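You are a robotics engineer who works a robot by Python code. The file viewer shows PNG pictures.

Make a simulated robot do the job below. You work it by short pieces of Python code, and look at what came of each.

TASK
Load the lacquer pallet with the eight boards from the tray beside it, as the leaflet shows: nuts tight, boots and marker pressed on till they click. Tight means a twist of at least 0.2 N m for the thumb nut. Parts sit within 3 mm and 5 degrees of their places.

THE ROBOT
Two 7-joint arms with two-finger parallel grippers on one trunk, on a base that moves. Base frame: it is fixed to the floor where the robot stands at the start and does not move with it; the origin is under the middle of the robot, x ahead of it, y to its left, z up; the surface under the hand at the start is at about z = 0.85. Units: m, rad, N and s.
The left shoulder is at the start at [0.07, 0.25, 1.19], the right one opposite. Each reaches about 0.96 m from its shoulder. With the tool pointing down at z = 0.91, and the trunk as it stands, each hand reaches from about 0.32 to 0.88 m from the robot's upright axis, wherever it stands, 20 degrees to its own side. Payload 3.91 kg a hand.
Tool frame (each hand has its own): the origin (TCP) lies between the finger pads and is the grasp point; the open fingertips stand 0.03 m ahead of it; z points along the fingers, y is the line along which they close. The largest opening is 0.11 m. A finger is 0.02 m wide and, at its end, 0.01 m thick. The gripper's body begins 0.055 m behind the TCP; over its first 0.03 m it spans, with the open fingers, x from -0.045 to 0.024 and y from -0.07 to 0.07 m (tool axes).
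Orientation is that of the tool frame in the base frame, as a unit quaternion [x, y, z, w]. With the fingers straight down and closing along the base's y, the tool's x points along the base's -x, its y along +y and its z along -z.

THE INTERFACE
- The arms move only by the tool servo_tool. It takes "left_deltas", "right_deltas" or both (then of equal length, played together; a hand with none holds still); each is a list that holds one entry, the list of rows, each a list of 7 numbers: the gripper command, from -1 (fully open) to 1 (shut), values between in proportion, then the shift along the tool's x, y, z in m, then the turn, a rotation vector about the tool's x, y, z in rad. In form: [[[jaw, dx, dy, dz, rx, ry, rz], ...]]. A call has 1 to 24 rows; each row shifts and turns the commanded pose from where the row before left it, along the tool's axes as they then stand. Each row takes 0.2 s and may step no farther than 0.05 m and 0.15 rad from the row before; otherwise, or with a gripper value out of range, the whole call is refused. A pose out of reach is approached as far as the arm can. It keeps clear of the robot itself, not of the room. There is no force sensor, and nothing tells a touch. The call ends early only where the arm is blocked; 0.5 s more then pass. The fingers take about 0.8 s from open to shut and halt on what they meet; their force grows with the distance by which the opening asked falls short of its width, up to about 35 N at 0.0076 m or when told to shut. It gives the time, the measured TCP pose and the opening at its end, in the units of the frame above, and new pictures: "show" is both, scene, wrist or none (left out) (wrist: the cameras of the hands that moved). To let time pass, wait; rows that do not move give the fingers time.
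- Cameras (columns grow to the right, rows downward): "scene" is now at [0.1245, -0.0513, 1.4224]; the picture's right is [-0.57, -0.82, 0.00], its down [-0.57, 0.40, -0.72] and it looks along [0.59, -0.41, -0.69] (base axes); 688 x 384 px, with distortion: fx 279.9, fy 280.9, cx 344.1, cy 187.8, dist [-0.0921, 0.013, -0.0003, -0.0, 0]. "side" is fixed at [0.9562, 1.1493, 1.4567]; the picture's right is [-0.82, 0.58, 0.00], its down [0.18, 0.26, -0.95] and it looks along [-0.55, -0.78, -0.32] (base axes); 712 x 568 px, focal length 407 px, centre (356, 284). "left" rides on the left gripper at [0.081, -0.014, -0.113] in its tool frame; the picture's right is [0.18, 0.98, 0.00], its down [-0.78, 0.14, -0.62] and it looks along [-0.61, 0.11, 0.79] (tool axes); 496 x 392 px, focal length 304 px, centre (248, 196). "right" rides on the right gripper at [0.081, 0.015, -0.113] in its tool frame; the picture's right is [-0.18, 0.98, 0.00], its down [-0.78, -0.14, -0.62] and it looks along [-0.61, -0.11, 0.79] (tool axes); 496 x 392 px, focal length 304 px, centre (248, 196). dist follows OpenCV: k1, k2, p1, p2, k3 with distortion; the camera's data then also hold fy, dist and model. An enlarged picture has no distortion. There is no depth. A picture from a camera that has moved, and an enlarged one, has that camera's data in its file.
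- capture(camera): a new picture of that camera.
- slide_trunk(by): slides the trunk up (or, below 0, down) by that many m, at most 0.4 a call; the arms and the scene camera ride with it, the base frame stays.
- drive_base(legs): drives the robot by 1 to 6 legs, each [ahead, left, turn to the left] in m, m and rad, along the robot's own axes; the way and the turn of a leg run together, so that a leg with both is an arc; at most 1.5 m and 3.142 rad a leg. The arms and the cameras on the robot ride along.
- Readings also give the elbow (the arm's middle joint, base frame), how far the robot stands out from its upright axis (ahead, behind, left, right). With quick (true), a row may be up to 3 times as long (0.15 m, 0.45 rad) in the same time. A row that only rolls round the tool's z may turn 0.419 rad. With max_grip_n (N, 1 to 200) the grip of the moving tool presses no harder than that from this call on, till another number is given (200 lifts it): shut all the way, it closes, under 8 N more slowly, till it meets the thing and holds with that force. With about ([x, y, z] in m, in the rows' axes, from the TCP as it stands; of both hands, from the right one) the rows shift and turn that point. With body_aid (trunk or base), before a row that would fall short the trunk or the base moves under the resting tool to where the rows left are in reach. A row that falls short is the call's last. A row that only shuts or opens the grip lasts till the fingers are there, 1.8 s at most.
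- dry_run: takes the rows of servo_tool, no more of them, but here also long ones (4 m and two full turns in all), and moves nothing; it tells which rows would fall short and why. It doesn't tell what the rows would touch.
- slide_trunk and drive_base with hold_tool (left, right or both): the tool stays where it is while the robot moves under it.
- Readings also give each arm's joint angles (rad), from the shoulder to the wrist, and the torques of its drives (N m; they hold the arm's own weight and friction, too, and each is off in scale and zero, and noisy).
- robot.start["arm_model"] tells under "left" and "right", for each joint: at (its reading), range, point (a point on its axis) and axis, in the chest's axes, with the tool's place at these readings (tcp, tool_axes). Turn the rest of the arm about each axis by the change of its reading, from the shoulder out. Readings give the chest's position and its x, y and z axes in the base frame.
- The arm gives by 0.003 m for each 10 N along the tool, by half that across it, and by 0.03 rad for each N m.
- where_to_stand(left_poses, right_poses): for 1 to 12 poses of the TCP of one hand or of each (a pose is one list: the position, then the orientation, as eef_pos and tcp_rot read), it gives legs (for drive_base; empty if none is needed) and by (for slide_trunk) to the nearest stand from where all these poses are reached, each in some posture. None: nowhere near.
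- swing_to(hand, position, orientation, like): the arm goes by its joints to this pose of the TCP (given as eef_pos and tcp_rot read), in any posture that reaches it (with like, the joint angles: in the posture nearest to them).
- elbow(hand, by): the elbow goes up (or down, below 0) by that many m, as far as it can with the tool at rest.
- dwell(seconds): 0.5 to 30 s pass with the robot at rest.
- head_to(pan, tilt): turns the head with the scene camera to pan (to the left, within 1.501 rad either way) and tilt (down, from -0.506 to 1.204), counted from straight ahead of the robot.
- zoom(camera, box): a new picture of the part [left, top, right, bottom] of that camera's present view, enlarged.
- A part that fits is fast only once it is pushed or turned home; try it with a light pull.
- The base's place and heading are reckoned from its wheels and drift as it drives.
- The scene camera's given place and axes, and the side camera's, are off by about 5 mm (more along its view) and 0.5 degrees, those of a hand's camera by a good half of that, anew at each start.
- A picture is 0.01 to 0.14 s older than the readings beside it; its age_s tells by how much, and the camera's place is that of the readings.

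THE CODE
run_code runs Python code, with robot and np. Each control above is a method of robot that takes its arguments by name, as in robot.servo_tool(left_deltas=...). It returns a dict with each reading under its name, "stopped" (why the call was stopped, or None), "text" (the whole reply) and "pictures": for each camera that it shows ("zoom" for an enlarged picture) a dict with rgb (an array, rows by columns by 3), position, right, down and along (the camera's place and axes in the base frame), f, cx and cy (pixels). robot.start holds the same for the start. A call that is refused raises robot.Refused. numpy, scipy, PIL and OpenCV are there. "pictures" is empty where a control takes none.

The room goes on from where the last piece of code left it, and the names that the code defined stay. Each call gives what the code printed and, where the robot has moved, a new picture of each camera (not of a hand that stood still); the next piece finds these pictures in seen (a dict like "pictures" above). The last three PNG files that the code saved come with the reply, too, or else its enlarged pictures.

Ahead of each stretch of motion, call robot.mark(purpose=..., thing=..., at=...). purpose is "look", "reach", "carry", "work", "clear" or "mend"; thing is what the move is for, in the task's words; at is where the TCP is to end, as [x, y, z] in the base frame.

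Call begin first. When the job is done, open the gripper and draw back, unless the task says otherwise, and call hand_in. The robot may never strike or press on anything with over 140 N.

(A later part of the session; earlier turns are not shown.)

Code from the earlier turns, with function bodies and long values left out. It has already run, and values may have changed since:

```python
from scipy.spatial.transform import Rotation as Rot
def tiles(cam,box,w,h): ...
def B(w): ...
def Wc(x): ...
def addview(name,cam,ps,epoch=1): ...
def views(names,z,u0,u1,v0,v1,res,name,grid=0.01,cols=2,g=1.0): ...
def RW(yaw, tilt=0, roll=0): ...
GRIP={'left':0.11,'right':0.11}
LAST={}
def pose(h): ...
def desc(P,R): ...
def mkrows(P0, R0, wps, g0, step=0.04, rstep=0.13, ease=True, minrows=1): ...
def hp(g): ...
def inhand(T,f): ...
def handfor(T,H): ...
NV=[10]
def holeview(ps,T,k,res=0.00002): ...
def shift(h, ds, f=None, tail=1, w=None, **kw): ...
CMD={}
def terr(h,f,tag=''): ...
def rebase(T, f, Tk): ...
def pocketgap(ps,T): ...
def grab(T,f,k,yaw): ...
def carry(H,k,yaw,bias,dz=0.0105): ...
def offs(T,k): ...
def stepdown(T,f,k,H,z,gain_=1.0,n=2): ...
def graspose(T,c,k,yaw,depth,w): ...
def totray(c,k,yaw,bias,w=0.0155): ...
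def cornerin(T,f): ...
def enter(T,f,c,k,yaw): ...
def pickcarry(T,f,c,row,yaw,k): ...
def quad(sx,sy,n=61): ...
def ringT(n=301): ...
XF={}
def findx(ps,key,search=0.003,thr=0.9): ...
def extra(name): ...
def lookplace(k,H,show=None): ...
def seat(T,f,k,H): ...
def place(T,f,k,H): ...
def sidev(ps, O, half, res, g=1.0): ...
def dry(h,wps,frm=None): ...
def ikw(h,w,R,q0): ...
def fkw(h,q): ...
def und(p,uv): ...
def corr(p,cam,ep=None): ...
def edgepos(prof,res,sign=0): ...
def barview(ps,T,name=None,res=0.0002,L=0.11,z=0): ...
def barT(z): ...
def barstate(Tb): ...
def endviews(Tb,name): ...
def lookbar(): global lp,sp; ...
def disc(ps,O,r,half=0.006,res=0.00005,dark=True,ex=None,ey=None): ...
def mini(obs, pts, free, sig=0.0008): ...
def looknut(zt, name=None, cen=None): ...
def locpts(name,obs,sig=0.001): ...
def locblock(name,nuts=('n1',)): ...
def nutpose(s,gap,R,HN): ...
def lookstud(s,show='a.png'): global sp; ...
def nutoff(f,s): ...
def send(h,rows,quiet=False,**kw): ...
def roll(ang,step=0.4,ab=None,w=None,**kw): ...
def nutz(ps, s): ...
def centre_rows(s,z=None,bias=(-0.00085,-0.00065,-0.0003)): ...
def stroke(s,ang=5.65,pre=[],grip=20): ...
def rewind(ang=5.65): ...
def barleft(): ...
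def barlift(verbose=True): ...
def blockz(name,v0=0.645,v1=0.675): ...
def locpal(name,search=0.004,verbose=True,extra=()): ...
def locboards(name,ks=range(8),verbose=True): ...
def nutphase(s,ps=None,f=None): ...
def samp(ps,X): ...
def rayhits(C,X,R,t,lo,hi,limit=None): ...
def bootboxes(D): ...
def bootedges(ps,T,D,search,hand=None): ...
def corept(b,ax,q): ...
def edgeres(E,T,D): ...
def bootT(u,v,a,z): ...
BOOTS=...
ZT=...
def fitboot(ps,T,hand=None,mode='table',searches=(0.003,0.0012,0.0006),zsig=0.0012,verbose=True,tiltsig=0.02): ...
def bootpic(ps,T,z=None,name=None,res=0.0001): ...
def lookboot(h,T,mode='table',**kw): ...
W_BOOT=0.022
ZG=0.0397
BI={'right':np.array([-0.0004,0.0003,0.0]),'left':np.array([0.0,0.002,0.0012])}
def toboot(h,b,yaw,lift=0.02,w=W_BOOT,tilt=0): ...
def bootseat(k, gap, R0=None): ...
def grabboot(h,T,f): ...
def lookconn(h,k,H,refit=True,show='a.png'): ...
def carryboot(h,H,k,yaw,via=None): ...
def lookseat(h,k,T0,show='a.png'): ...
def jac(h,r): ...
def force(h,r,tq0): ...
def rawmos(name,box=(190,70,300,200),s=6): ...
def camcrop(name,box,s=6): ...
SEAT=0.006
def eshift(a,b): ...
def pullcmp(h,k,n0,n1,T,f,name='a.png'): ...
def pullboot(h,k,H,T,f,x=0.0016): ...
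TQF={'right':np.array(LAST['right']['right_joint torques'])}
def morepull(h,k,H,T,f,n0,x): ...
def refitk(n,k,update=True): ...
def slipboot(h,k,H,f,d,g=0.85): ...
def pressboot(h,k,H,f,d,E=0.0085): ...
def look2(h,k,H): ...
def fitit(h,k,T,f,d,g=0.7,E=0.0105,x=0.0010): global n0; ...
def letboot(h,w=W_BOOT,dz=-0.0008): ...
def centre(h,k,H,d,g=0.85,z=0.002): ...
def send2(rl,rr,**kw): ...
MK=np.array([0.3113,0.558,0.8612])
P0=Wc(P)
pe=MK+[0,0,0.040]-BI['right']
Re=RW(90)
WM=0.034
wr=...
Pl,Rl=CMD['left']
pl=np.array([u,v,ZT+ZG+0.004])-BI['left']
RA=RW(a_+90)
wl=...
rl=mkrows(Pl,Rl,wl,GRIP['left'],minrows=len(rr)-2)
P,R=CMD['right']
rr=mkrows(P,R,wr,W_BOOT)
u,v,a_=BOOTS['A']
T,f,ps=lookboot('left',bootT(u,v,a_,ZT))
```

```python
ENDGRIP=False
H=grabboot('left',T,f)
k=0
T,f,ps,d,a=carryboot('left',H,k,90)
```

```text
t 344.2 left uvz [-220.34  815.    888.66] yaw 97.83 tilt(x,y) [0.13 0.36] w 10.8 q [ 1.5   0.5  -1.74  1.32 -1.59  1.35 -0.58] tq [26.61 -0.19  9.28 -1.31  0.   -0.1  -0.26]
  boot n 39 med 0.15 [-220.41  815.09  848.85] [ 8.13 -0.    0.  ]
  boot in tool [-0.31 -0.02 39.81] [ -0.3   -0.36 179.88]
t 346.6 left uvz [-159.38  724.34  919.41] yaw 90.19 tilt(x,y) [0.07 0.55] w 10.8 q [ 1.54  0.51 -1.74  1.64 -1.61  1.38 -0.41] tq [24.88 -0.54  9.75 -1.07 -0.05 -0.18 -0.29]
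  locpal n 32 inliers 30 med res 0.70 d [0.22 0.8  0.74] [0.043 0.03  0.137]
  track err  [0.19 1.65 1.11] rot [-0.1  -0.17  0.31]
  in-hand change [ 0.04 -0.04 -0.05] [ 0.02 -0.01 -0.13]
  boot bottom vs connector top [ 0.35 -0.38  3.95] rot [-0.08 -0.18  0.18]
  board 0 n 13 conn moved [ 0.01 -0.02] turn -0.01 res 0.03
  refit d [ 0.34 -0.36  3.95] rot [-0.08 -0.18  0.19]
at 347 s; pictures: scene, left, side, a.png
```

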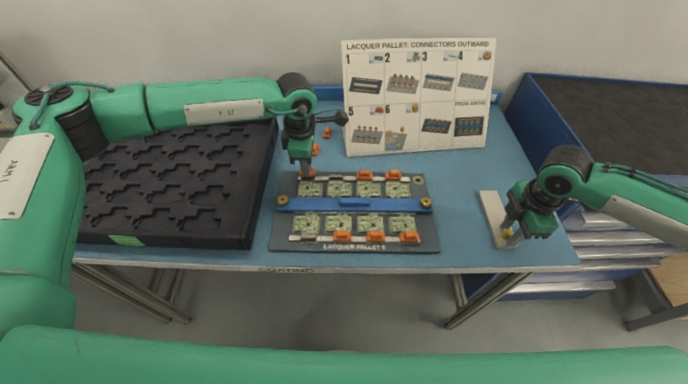

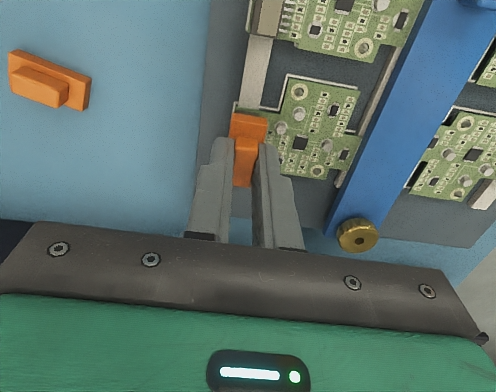

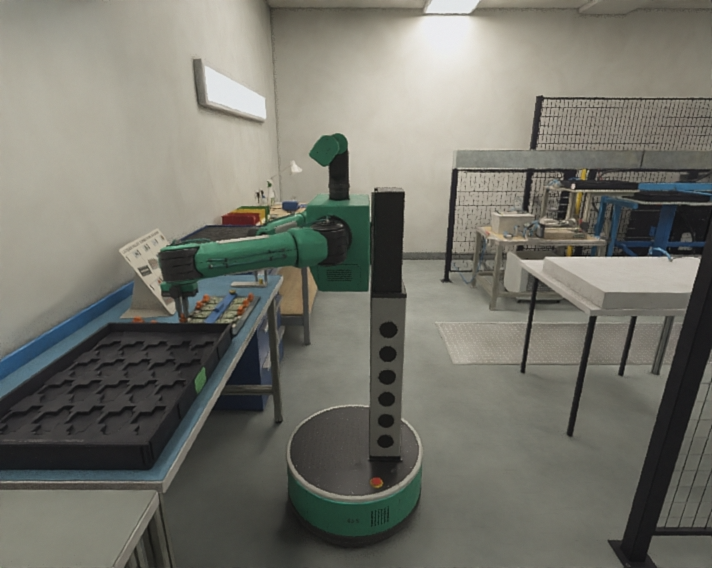

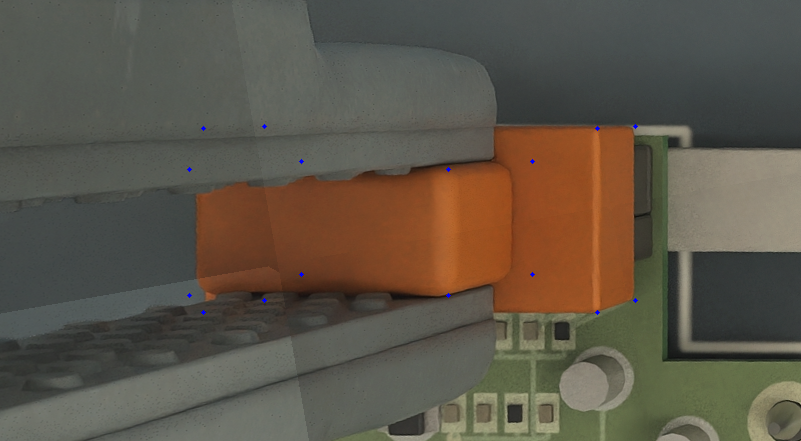

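```python
H,T,f,d=fitit('left',k,T,f,d,E=0.009,x=0.0011)
```

```text
t 347.5 left uvz [-160.18  725.99  914.74] yaw 90.15 tilt(x,y) [0.51 0.52] w 10.8 q [ 1.53  0.51 -1.74  1.64 -1.62  1.37 -0.41] tq [22.44 -0.41  8.48 -1.66 -0.18 -0.14 -0.3 ]
  F [ 0.1 -0.8  4.4]
  locpal n 30 inliers 28 med res 0.62 d [-0.05 -0.29  0.27] [0.038 0.017 0.17 ]
  track err  [-0.65  1.94  2.71] rot [ 0.35 -0.14  0.3 ]
  in-hand change [ 0.04  0.02 -0.06] [ 0.02 -0.01  0.06]
  boot bottom vs connector top [-0.72  0.48 -1.13] rot [ 0.4  -0.15  0.24]
not on
at 348 s; pictures: scene, left, side, a.png
```

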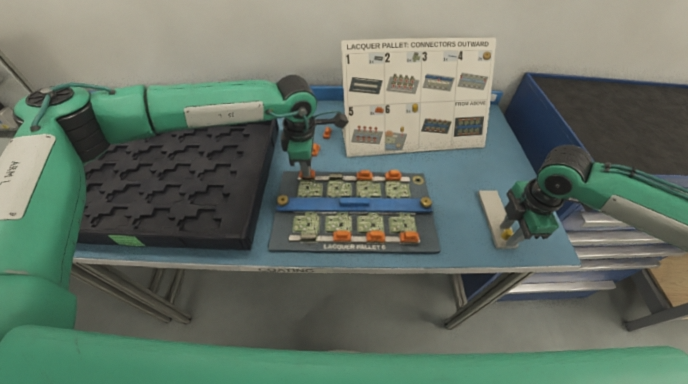

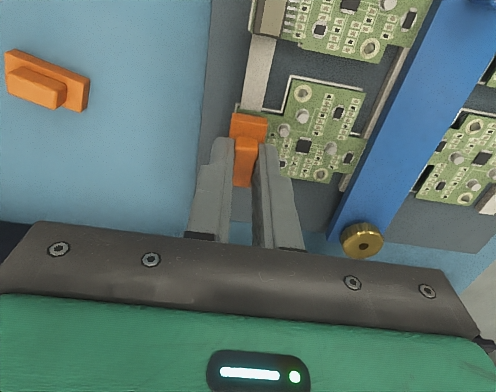

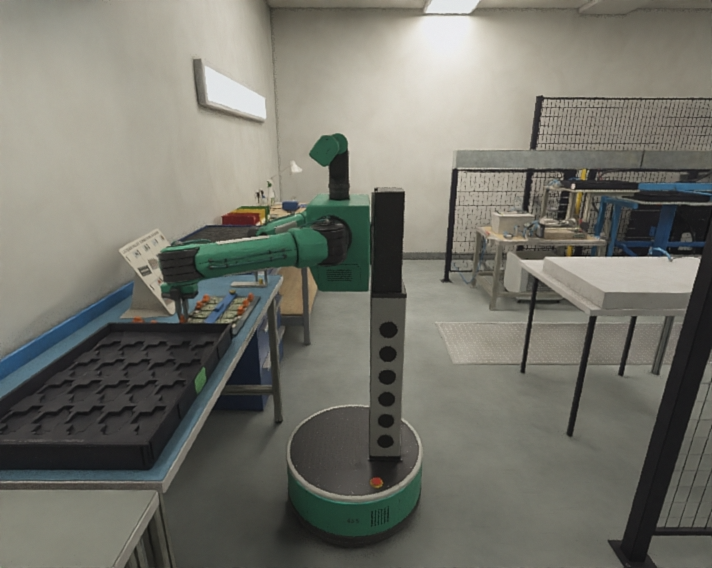

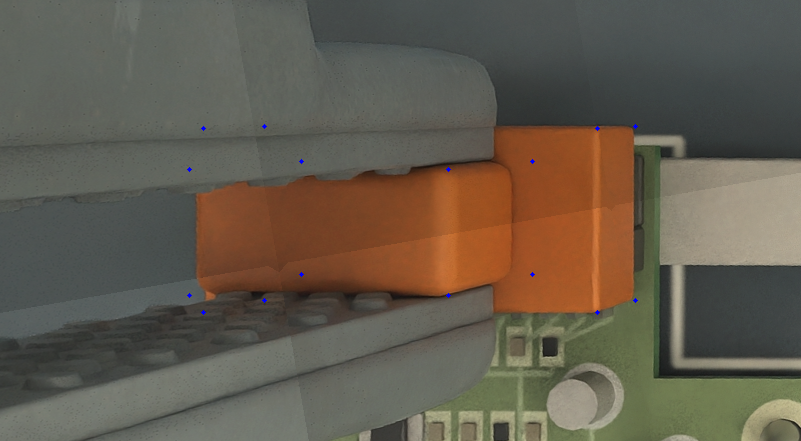

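```python
r=shift('left',[[0.0005,-0.0004,0.001]],f=CMD['left'],tail=1);print(force('left',r,TQF['left']).round(1))
T,f,ps,d,a=look2('left',k,H)
```

```text
t 348.0 left uvz [-160.6   725.46  913.24] yaw 90.12 tilt(x,y) [0.55 0.52] w 10.8 q [ 1.53  0.51 -1.74  1.64 -1.62  1.37 -0.41] tq [25.2  -0.86  9.5  -1.08 -0.17  0.1  -0.22]
[ 0.7  0.3 -0.4]
  locpal n 30 inliers 27 med res 0.64 d [0.65 0.26 0.83] [0.088 0.085 0.175]
  track err  [-0.86  2.18  0.79] rot [ 0.31 -0.14  0.27]
  in-hand change [ 0.03  0.01 -0.07] [ 0.03 -0.01  0.05]
  boot bottom vs connector top [-0.44  0.3  -2.04] rot [ 0.36 -0.15  0.2 ]
  board 0 n 13 conn moved [-0.01 -0.02] turn 0.01 res 0.03
  refit d [-0.43  0.31 -2.04] rot [ 0.36 -0.15  0.19]
at 348 s; pictures: scene, side, a.png
```

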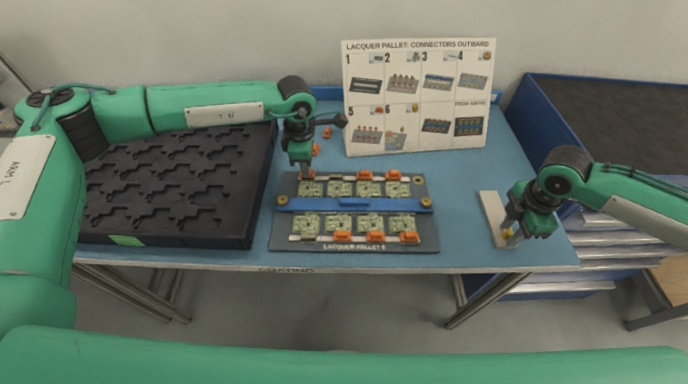

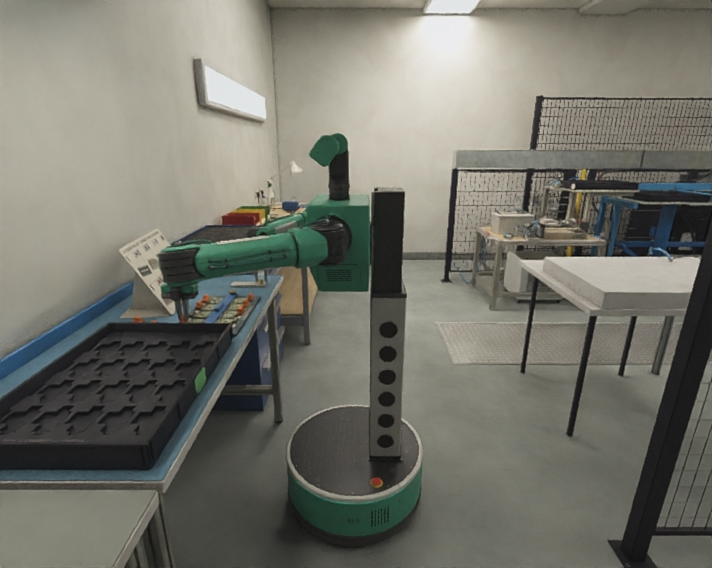

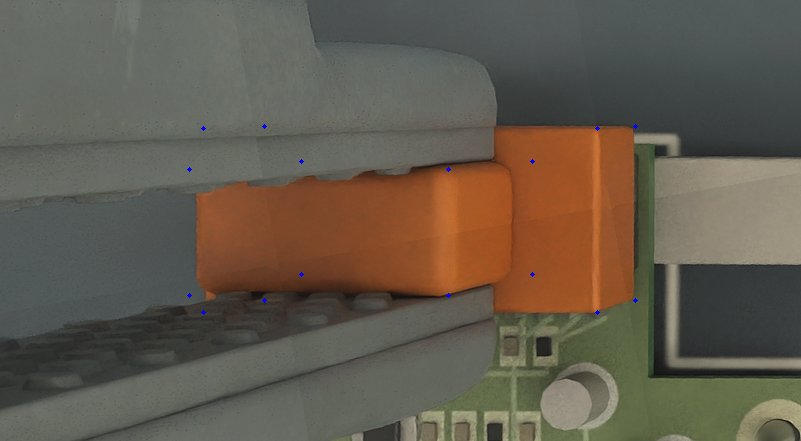

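```python
def pressboot(h,k,H,f,d,E=0.0085,g=0.8):
    e=Wc(f[0]-CMD[h][0])[2];tot=d[2]+SEAT+E-e
    robot.mark(purpose="work",thing="press boot onto its connector till it clicks",at=list(f[0]-[0,0,d[2]+SEAT]))
    n=int(np.ceil(tot/0.003));rows=[[0,0,-tot/n] for _ in range(n)];rows[0][0]=-g*d[0];rows[0][1]=-g*d[1]
    r=shift(h,rows,f=CMD[h],tail=1)
    print('  F',force(h,r,TQF[h]).round(1))
    return lookconn(h,k,H,show=None)
ef=0.00095
T,f,ps,d,a=pressboot('left',k,H,f,d,E=0.0098)
n0='V%d'%NV[0]
if d[2]<-0.0052: o=pullboot('left',k,H,T,f,x=0.0011-ef)
```

```text
t 349.3 left uvz [-159.35  725.73  910.19] yaw 90.13 tilt(x,y) [0.39 0.44] w 10.8 q [ 1.52  0.51 -1.74  1.63 -1.63  1.37 -0.41] tq [15.79 -1.35  4.53 -1.57 -0.05 -0.77 -0.32]
  F [-2.8 -1.7 17.1]
  locpal n 28 inliers 26 med res 0.85 d [-0.22 -0.29 -0.18] [0.041 0.006 0.232]
  track err  [-0.84  2.25  9.69] rot [ 0.23 -0.05  0.34]
  in-hand change [ 0.02  0.03 -0.04] [ 0.02 -0.01 -0.09]
  boot bottom vs connector top [-0.14  0.06 -6.14] rot [ 0.28 -0.06  0.12]
t 350.4 left uvz [-159.34  725.64  910.32] yaw 90.15 tilt(x,y) [0.5  0.47] w 10.8 q [ 1.53  0.51 -1.74  1.65 -1.63  1.37 -0.4 ] tq [26.04 -0.59 10.2   0.07  0.47  0.37 -0.23]
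  F [ 1.4  3.8 -3.9]
  locpal n 28 inliers 26 med res 0.62 d [-0.18 -0.22 -0.23] [0.079 0.026 0.209]
  track err  [-0.82  2.19 -0.04] rot [ 0.31 -0.06  0.34]
  in-hand change [ 0.02  0.03 -0.06] [ 0.02 -0.01 -0.06]
  boot bottom vs connector top [-0.11  0.05 -6.01] rot [ 0.35 -0.07  0.15]
   board shift mm [0.01 0.01] q 0.99
   boot shift mm [ 0.01 -0.  ] q 0.97
   pallet shift mm [0.01 0.03] q 0.99
at 350 s; pictures: scene, left, side, a.png
```

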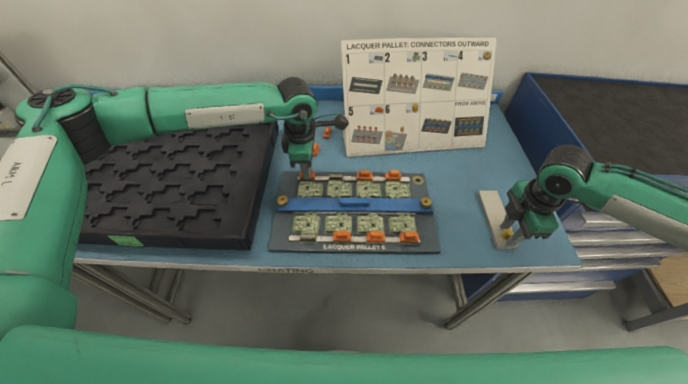

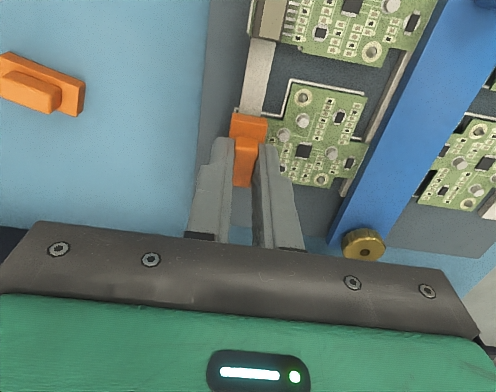

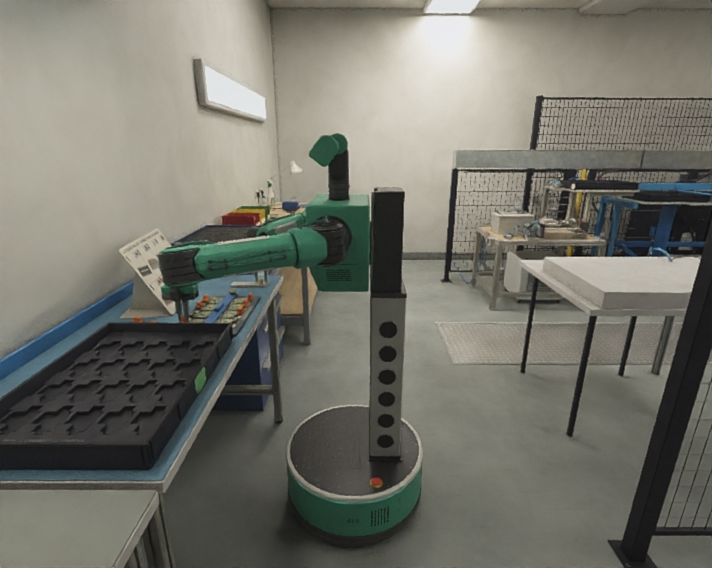

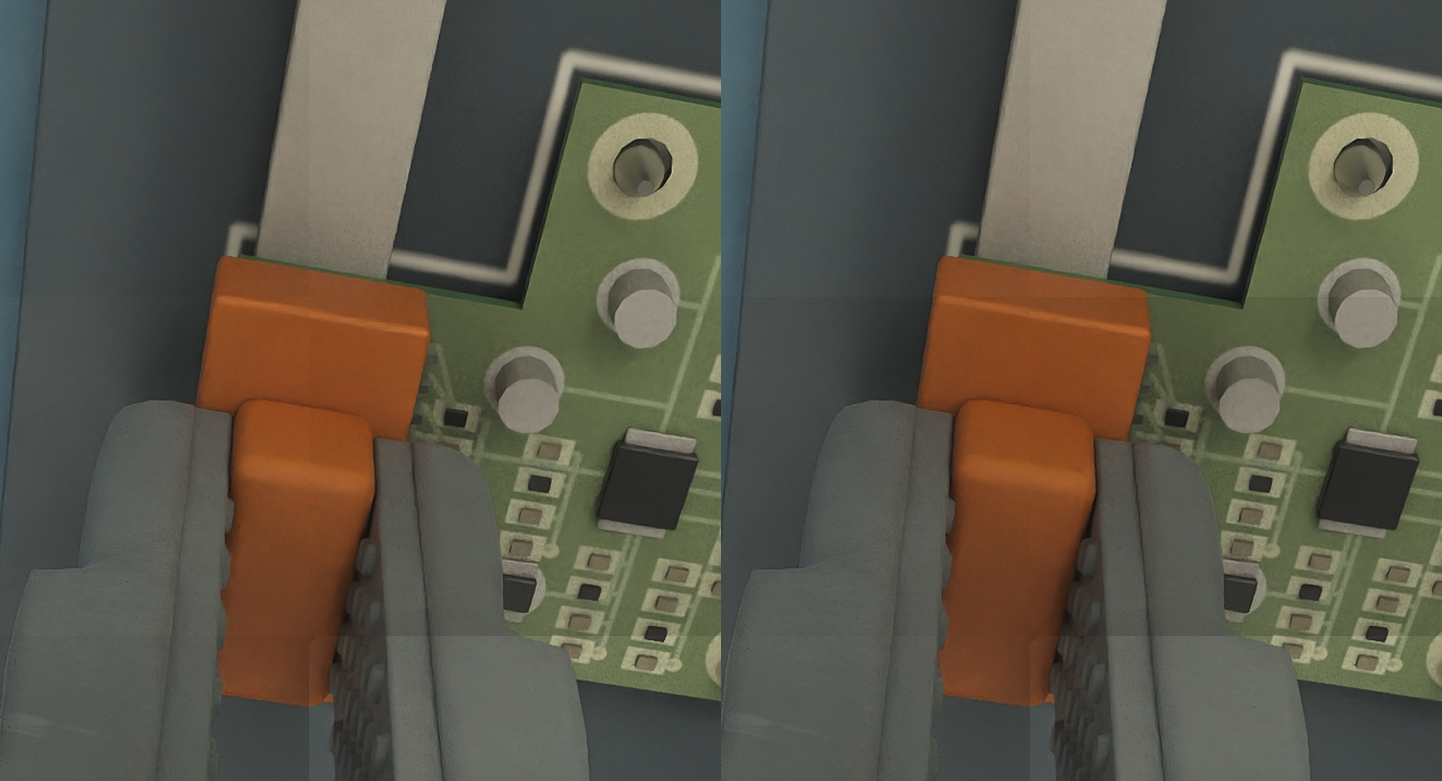

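```python
letboot('left')
T,f=toboot('left','B',166.5)
```

```text
opened 0.0219
t 354.4 left uvz [-150.46  839.18  892.97] yaw 166.59 tilt(x,y) [0.09 0.15] w 21.9 q [ 1.49  0.31 -1.72  1.14 -1.57  1.37  0.62] tq [28.21 -1.05  8.52 -1.25 -0.14 -0.19 -0.28]
  boot n 96 med 0.15 [-150.6   838.64  849.48] [76.39 -0.    0.  ]
  boot in tool [-0.67  0.06 43.49] [  0.2   -0.15 179.91]
at 354 s; pictures: scene, left, side, a.png
```

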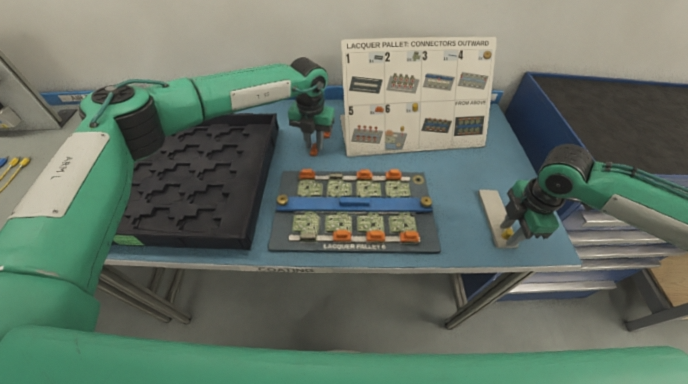

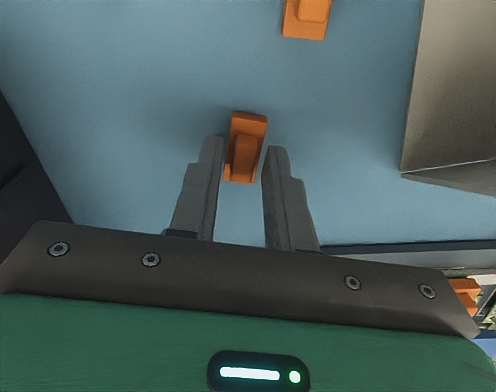

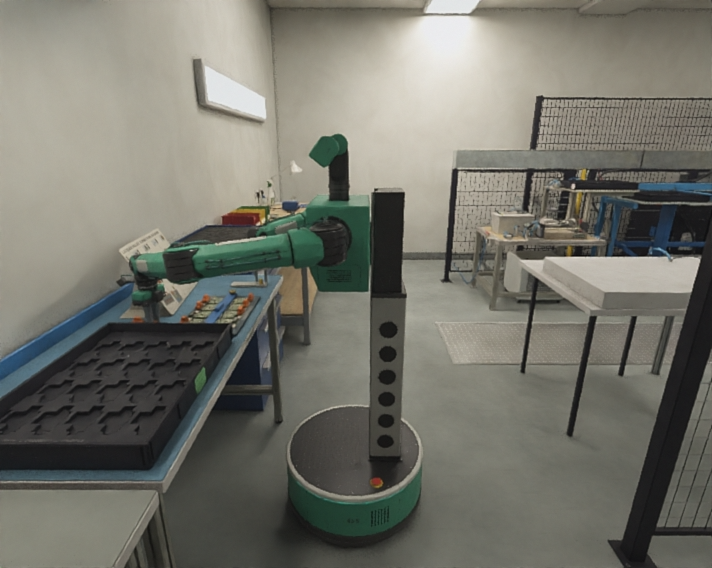

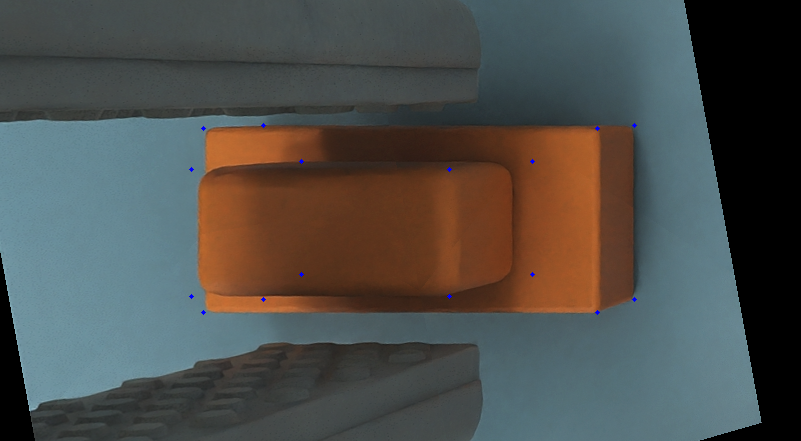

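```python
H=grabboot('left',T,f)
k=4
T,f,ps,d,a=carryboot('left',H,k,90)
```

```text
t 355.1 left uvz [-150.57  838.31  890.98] yaw 166.42 tilt(x,y) [0.01 0.01] w 10.9 q [ 1.49  0.31 -1.73  1.14 -1.57  1.37  0.62] tq [28.52 -0.46  8.71 -1.39 -0.12 -0.17 -0.22]
  boot n 39 med 0.17 [-150.79  837.67  850.78] [76.42 -0.    0.  ]
  boot in tool [-0.69 -0.06 40.2 ] [ -0.    -0.01 179.99]
t 358.1 left uvz [-140.9   546.44  918.46] yaw 90.34 tilt(x,y) [0.07 0.16] w 10.9 q [ 1.56  0.56 -1.79  2.16 -1.72  1.38  0.07] tq [19.55 -0.48  8.17 -0.1  -0.14 -0.23 -0.3 ]
  locpal n 20 inliers 19 med res 0.71 d [ 0.36  0.38 -0.27] [-0.032 -0.011  0.051]
  track err  [ 0.26  0.79 -1.33] rot [ 0.08 -0.17  0.2 ]
  in-hand change [ 0.03 -0.02 -0.07] [ 0.02 -0.01 -0.1 ]
  boot bottom vs connector top [ 0.41 -1.13  1.54] rot [ 0.11 -0.17  0.09]
  board 4 n 12 conn moved [-0.02  0.04] turn 0.02 res 0.02
  refit d [ 0.43 -1.17  1.54] rot [ 0.11 -0.17  0.07]
at 358 s; pictures: scene, left, side, a.png
```

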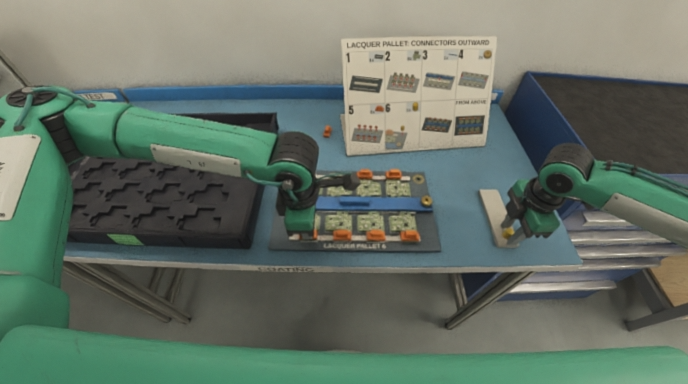

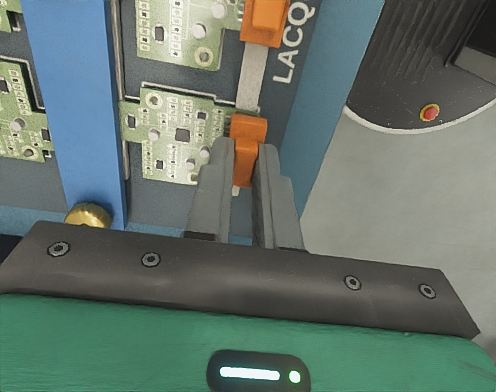

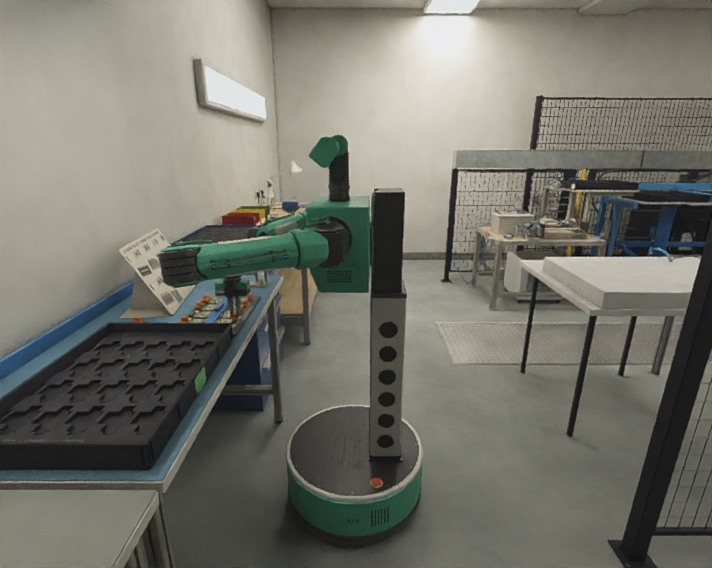

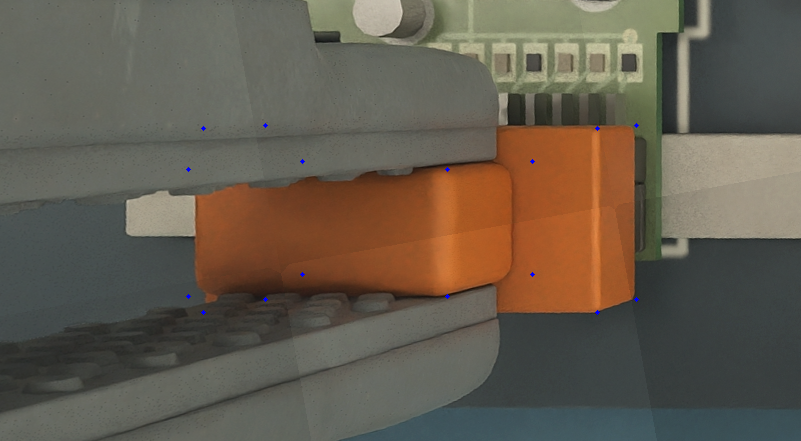

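```python
H,T,f,d=fitit('left',k,T,f,d*[0,1,1],g=0.72,E=0.0078,x=0.0011)
```

```text
t 359.1 left uvz [-141.15  547.66  915.09] yaw 90.40 tilt(x,y) [0.21 0.26] w 10.9 q [ 1.55  0.56 -1.8   2.16 -1.72  1.38  0.07] tq [19.59 -0.45  8.37 -0.29 -0.17 -0.24 -0.27]
  F [-0.1 -0.3 -0.2]
  locpal n 20 inliers 20 med res 0.56 d [0.11 0.06 0.03] [-0.01  -0.011  0.02 ]
  track err  [-0.28  0.86  0.76] rot [ 0.22 -0.25  0.23]
  in-hand change [ 0.01 -0.01 -0.05] [ 0.02 -0.01 -0.04]
  boot bottom vs connector top [-0.05 -0.14 -1.45] rot [ 0.26 -0.26  0.06]
t 360.2 left uvz [-141.68  548.42  910.22] yaw 90.34 tilt(x,y) [0.15 0.03] w 10.9 q [ 1.54  0.56 -1.8   2.15 -1.73  1.38  0.06] tq [15.21 -1.08  4.32 -1.   -0.21 -0.47 -0.25]
  F [-1.5 -0.5 12.8]
  locpal n 19 inliers 19 med res 0.50 d [ 0.64 -0.33 -0.03] [-0.003  0.006  0.06 ]
  track err  [-0.31  1.03  7.22] rot [ 0.13 -0.03  0.2 ]
  in-hand change [ 0.01  0.   -0.03] [ 0.01 -0.   -0.02]
  boot bottom vs connector top [-0.19  0.06 -6.41] rot [ 0.17 -0.04  0.06]
t 361.4 left uvz [-139.94  548.72  913.05] yaw 90.39 tilt(x,y) [0.06 0.24] w 10.9 q [ 1.55  0.56 -1.8   2.16 -1.73  1.38  0.06] tq [21.32 -0.25  9.01 -0.9  -0.46 -0.17 -0.2 ]
  F [ 0.3 -2.  -2.5]
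  locpal n 20 inliers 19 med res 0.46 d [-1.27 -0.39 -0.64] [-0.007 -0.012 -0.006]
  track err  [-0.5   1.39  0.85] rot [ 0.06 -0.22  0.19]
  in-hand change [ 0.01 -0.02 -0.04] [ 0.02 -0.01 -0.1 ]
  boot bottom vs connector top [-0.25  0.4  -4.17] rot [ 0.1  -0.24 -0.03]
   board shift mm [ 1.03 -0.41] q 0.93
   boot shift mm [0.01 0.  ] q 0.97
   pallet shift mm [ 0.02 -0.08] q 0.94
  free err -0.28
at 361 s; pictures: scene, left, side, a.png
```

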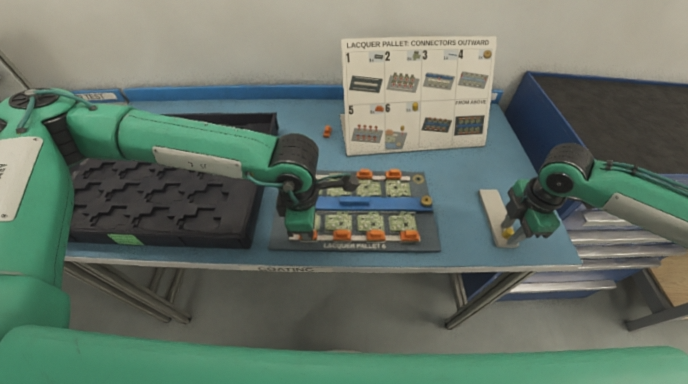

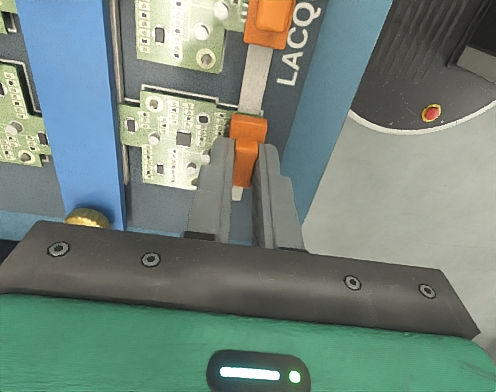

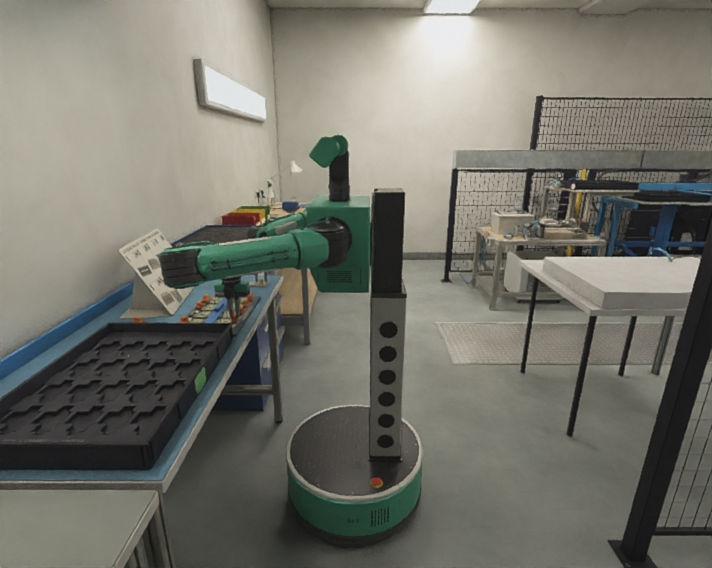

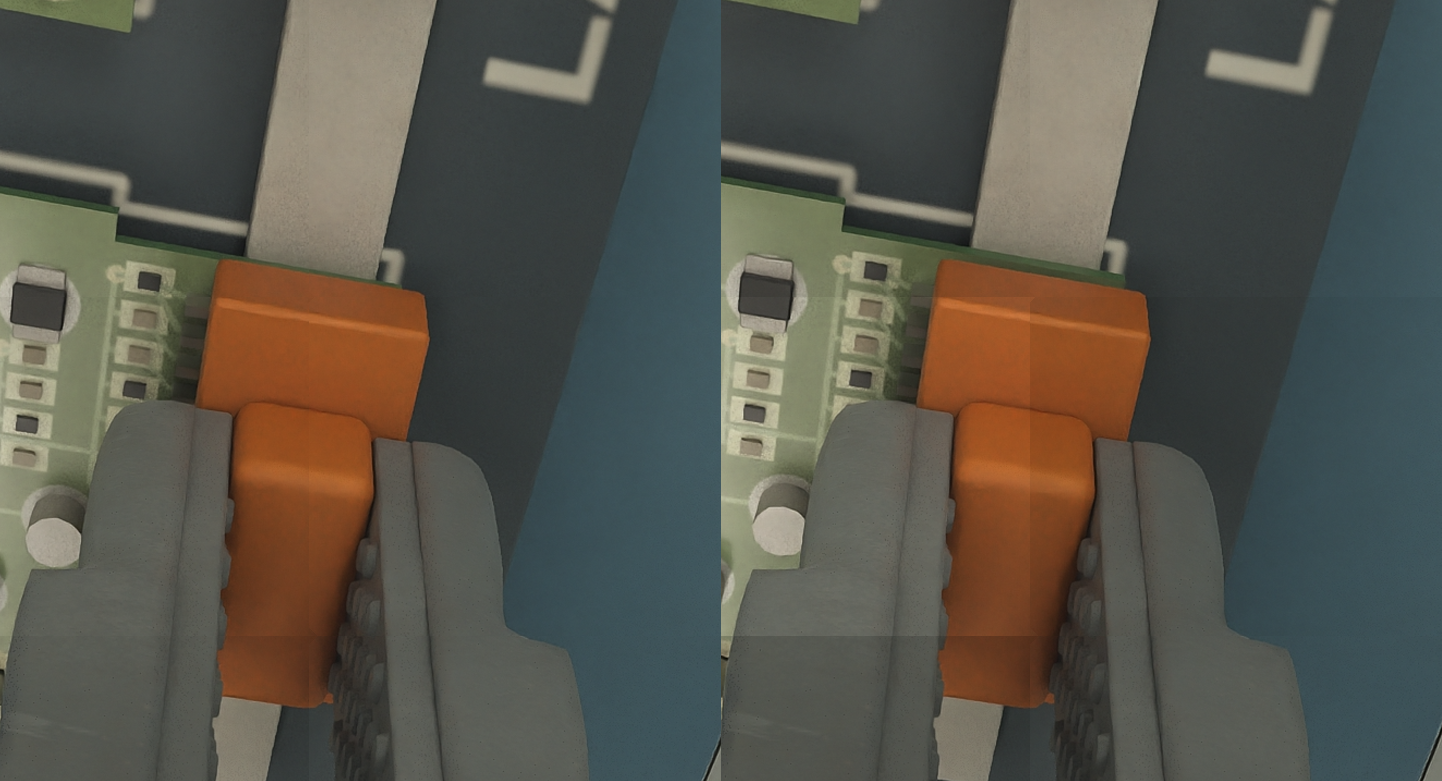

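```python
robot.mark(purpose="mend",thing="lift the freed boot clear to press it home again",at=list(B([-0.141,0.549,0.920])))
r=shift('left',[[0,-0.0002,0.002],[0.0002,-0.0001,0.003],[0,0,0.0022]],f=CMD['left'],tail=1)
T,f,ps,d,a=look2('left',k,H)
```

```text
t 362.4 left uvz [-141.07  547.32  918.73] yaw 90.42 tilt(x,y) [0.14 0.24] w 10.9 q [ 1.57  0.56 -1.8   2.16 -1.71  1.38  0.07] tq [19.75 -1.39  8.48 -0.69 -0.14 -0.13 -0.23]
  locpal n 20 inliers 20 med res 0.51 d [0.24 0.14 0.38] [-0.015 -0.014  0.032]
  track err  [-0.3   0.78  0.34] rot [ 0.15 -0.23  0.26]
  in-hand change [ 0.01  0.01 -0.06] [ 0.02 -0.01  0.02]
  boot bottom vs connector top [ 0.16 -0.49  2.54] rot [ 0.19 -0.24  0.15]
  board 4 n 12 conn moved [-0.02  0.02] turn 0.01 res 0.02
  refit d [ 0.17 -0.51  2.54] rot [ 0.19 -0.24  0.14]
at 362 s; pictures: scene, left, side, a.png
```

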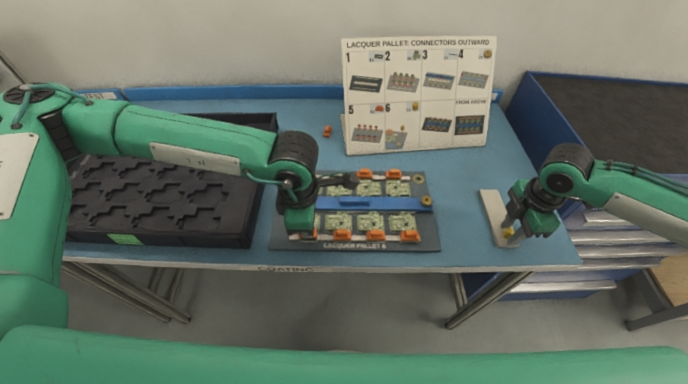

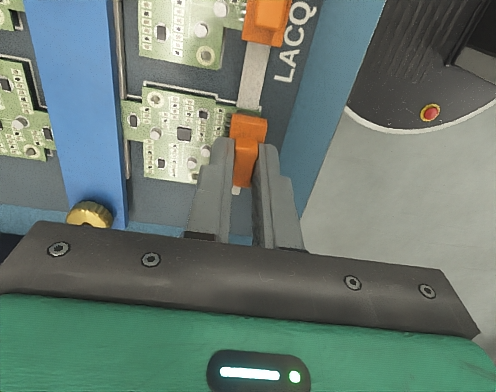

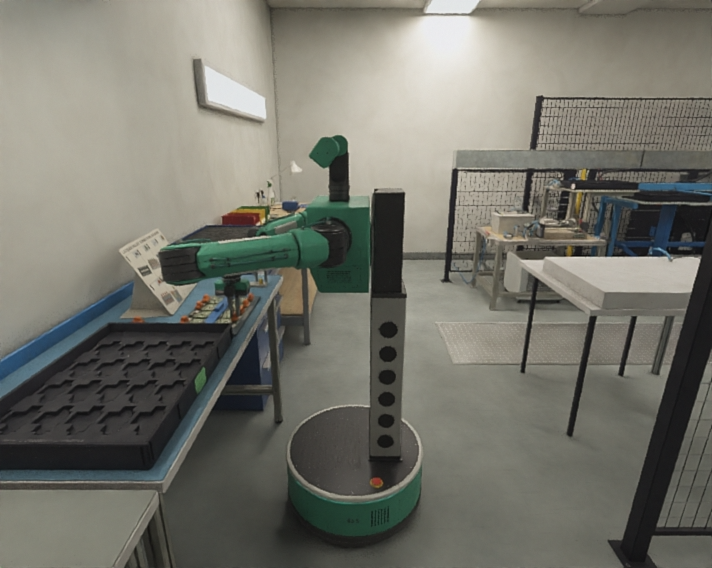

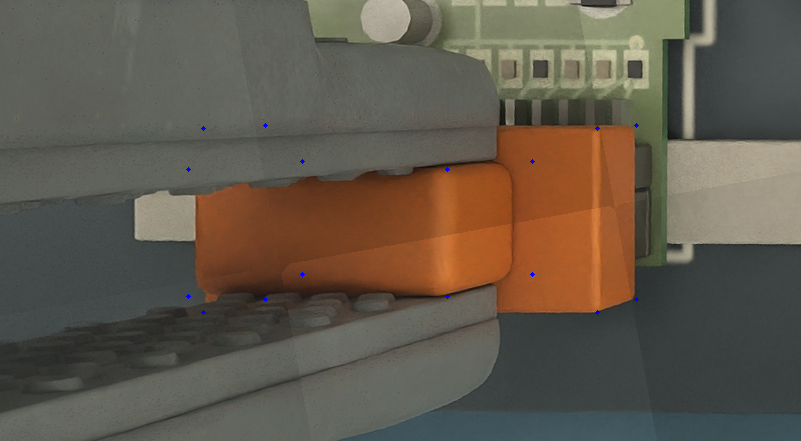

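```python
H,T,f,d=fitit('left',k,T,f,d*[0,1,1],g=0.5,E=0.0105,x=0.0009)
```

```text
t 363.3 left uvz [-140.96  548.54  914.66] yaw 90.40 tilt(x,y) [0.04 0.17] w 10.9 q [ 1.56  0.56 -1.81  2.16 -1.72  1.37  0.07] tq [20.21 -1.29  8.59 -0.58 -0.08 -0.2  -0.29]
  F [-0.   0.2 -0.9]
  locpal n 20 inliers 20 med res 0.51 d [-0.06 -0.26 -0.14] [-0.025 -0.021  0.04 ]
  track err  [-0.49  1.36  1.08] rot [ 0.06 -0.16  0.25]
  in-hand change [ 0.03 -0.   -0.04] [ 0.01 -0.01  0.02]
  boot bottom vs connector top [-0.04  0.27 -2.02] rot [ 0.12 -0.18  0.15]
t 364.6 left uvz [-141.53  547.64  910.19] yaw 90.52 tilt(x,y) [0.22 0.04] w 10.9 q [ 1.56  0.56 -1.81  2.15 -1.73  1.37  0.07] tq [12.79 -1.83  2.51 -2.03 -0.35 -0.71 -0.29]
  F [-2.8 -1.2 20.5]
  locpal n 19 inliers 19 med res 0.45 d [ 0.59  0.28 -0.04] [ 0.009  0.008 -0.058]
  track err  [-0.48  1.27 10.64] rot [ 0.2  -0.02  0.27]
  in-hand change [ 0.   -0.   -0.01] [ 0.   -0.   -0.08]
  boot bottom vs connector top [-0.12  0.07 -6.39] rot [ 0.24 -0.04  0.08]
t 365.7 left uvz [-140.81  549.23  909.73] yaw 90.35 tilt(x,y) [0.03 0.05] w 10.9 q [ 1.56  0.56 -1.81  2.16 -1.73  1.37  0.07] tq [21.19 -1.07  9.55 -0.27 -0.16 -0.04 -0.27]
  F [ 0.7  0.1 -4. ]
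  locpal n 19 inliers 18 med res 0.52 d [-0.22 -0.97  0.57] [-0.009  0.004  0.101]
  track err  [-0.51  1.42 -0.06] rot [ 0.02 -0.04  0.26]
  in-hand change [ 0.    0.01 -0.  ] [ 0. -0. -0.]
  boot bottom vs connector top [-0.13  0.07 -6.27] rot [ 0.06 -0.06  0.14]
   board shift mm [-0.  0.] q 0.99
   boot shift mm [-0.02  0.01] q 0.95
   pallet shift mm [0.02 0.01] q 0.96
  free err 0.71
at 366 s; pictures: scene, left, side, a.png
```

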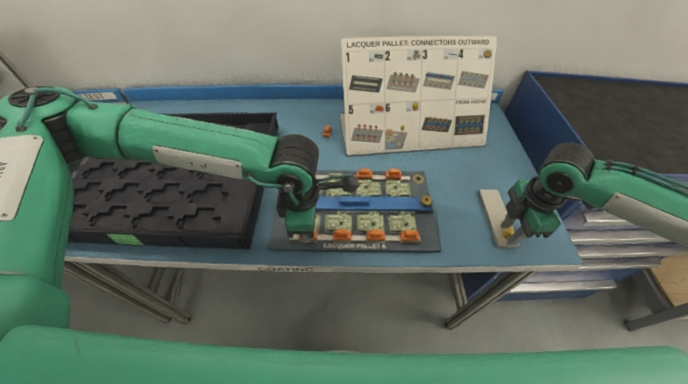

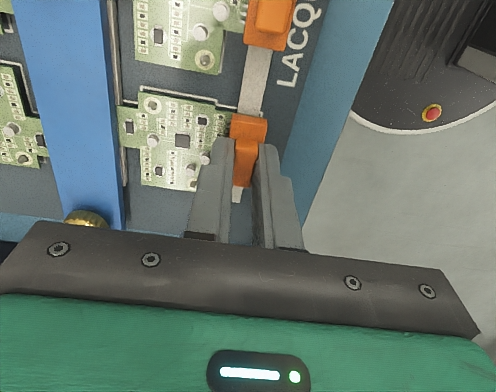

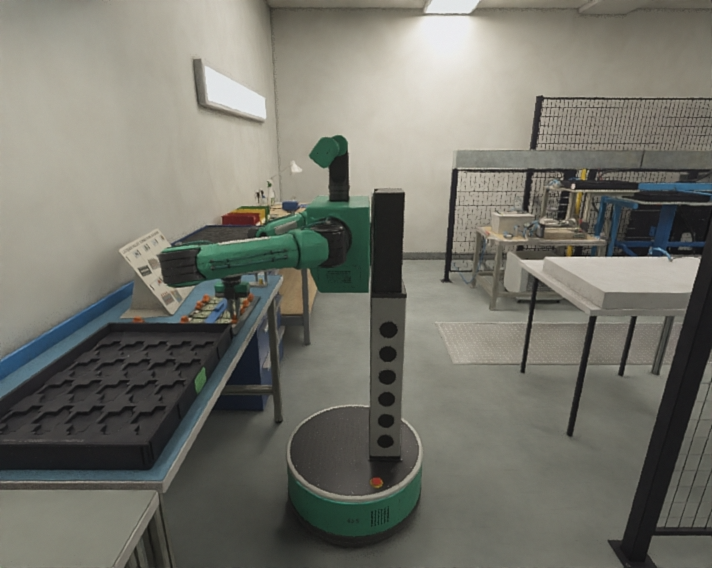

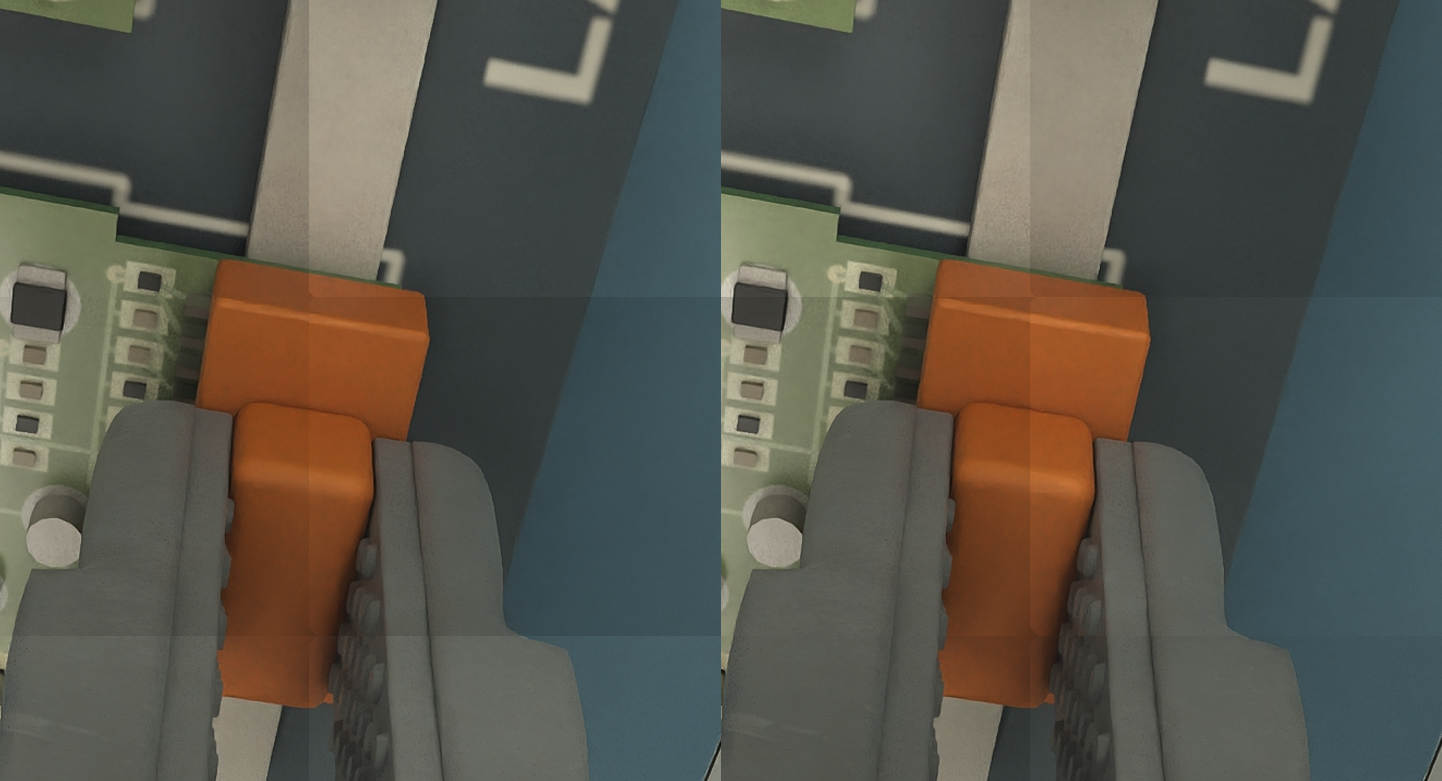

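```python
u,v,a_=BOOTS['C'];TL=32;RC=RW(a_,TL);cd=np.array([np.sin(np.radians(a_)),-np.cos(np.radians(a_)),0])
gC=np.array([u,v,ZT])+cd*(-0.0114)+[0,0,0.0416];pe=gC+[0,0,0.005]-BI['left']*[1,0.7,0.5];WC=0.036
P,R=CMD['left'];P0=Wc(P)
wC=[(P0+[0,0,0.02],R,W_BOOT),(np.array([-0.146,0.585,0.95]),RW(89,5),0.028),(np.array([-0.16,0.78,0.955]),RW(85,27),WC),(np.array([-0.142,0.89,0.94]),RC,WC),(pe+[0,0,0.02],RC,WC),(pe+[0,0,0.007],RC,WC),(pe,RC,WC)]
def path(P,R,rows):
    out=[]
    for w in rows:
        P=P+R@np.array(w[1:4]);R=R@Rot.from_rotvec(w[4:]).as_matrix();out.append((P,R))
    return out
def leafgap(P,R):
    sp=[([0.09,-0.014,-0.125],0.03)]+[([x,y,z],0.0) for x in(-0.045,0.024) for y in(-0.07,0.07) for z in(-0.055,-0.1)]+[([0,0,z],0.055) for z in(-0.13,-0.18,-0.23)]+[([0,y,0.03],0.012) for y in(-0.025,0.025)]
    g=[]
    for c,rad in sp:
        w=Wc(P+R@np.array(c));du=(-0.057-0.121*(w[1]-0.817))-w[0];dv=(0.817+0.583*(w[2]-ZT)+0.128*max(w[0]+0.06,0)-w[1])*0.86
        g.append((np.hypot(max(du,0),max(dv,0)) if max(du,dv)>0 else max(du,dv))-rad)
    return min(g),int(np.argmin(g))
rows=mkrows(P,R,wC,W_BOOT)
print(len(rows),robot.dry_run(left_deltas=[rows[:24]])['text'])
print([(round(leafgap(*x)[0]*1000),leafgap(*x)[1]) for x in path(P,R,rows)])
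print(Wc(RC[:,2]).round(2),Wc(RC[:,0]).round(2),Wc(RC[:,1]).round(2),pe)
# the carry that follows
HC=inhand(bootT(u,v,a_,ZT),(B(gC),RC));S=bootseat(1,0.004,RW(180,TL)@HC[0]);pe2,Re2=handfor(S,HC);print(pe2,desc(B(pe2),Re2))
wC2=[(gC+[0,0,0.025],RC,0),(gC+[-0.012,-0.03,0.058],RW(a_+4,TL),0),(np.array([-0.135,0.80,0.955]),RW(125,TL),0),(np.r_[pe2[:2]+[-0.012,0.025],0.95],RW(172,TL),0),(pe2+[0,0,0.015],Re2,0),(pe2+[0,0,0.005],Re2,0),(pe2,Re2,0)]
rows2=mkrows(B(gC),RC,wC2,0);print(len(rows2),[(round(leafgap(*x)[0]*1000),leafgap(*x)[1]) for x in path(B(gC),RC,rows2)])
def onerow(P,R,P2,R2): return [1.0]+[float(x) for x in R.T@(P2-P)]+[float(x) for x in Rot.from_matrix(R.T@R2).as_rotvec()]
seq=[(P,R)]+[(B(w[0]),w[1]) for w in wC[1:]]+[(B(w[0]),w[1]) for w in wC2]
print(robot.dry_run(left_deltas=[[onerow(*a,*b) for a,b in zip(seq[:-1],seq[1:])]])['text'])
```

```text
13 every row is in reach
[(250, 12), (233, 12), (207, 12), (179, 12), (152, 12), (126, 12), (101, 12), (80, 12), (63, 12), (50, 12), (34, 0), (19, 0), (17, 0)]
[ 0.53 -0.07 -0.85] [ 0.84 -0.11  0.53] [-0.13 -0.99  0.  ] [-0.1291  0.9138  0.8955]
[-0.0854  0.7141  0.9221] uvz [-85.39 714.14 922.08] yaw -179.64 tilt(x,y) [ 0. 32.]
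17 [(19, 0), (40, 12), (47, 12), (51, 12), (56, 12), (60, 12), (66, 12), (72, 12), (75, 13), (76, 13), (76, 13), (76, 13), (78, 13), (81, 13), (91, 13), (94, 13), (87, 13)]
every row is in reach
at 366 s; pictures: scene, side
```

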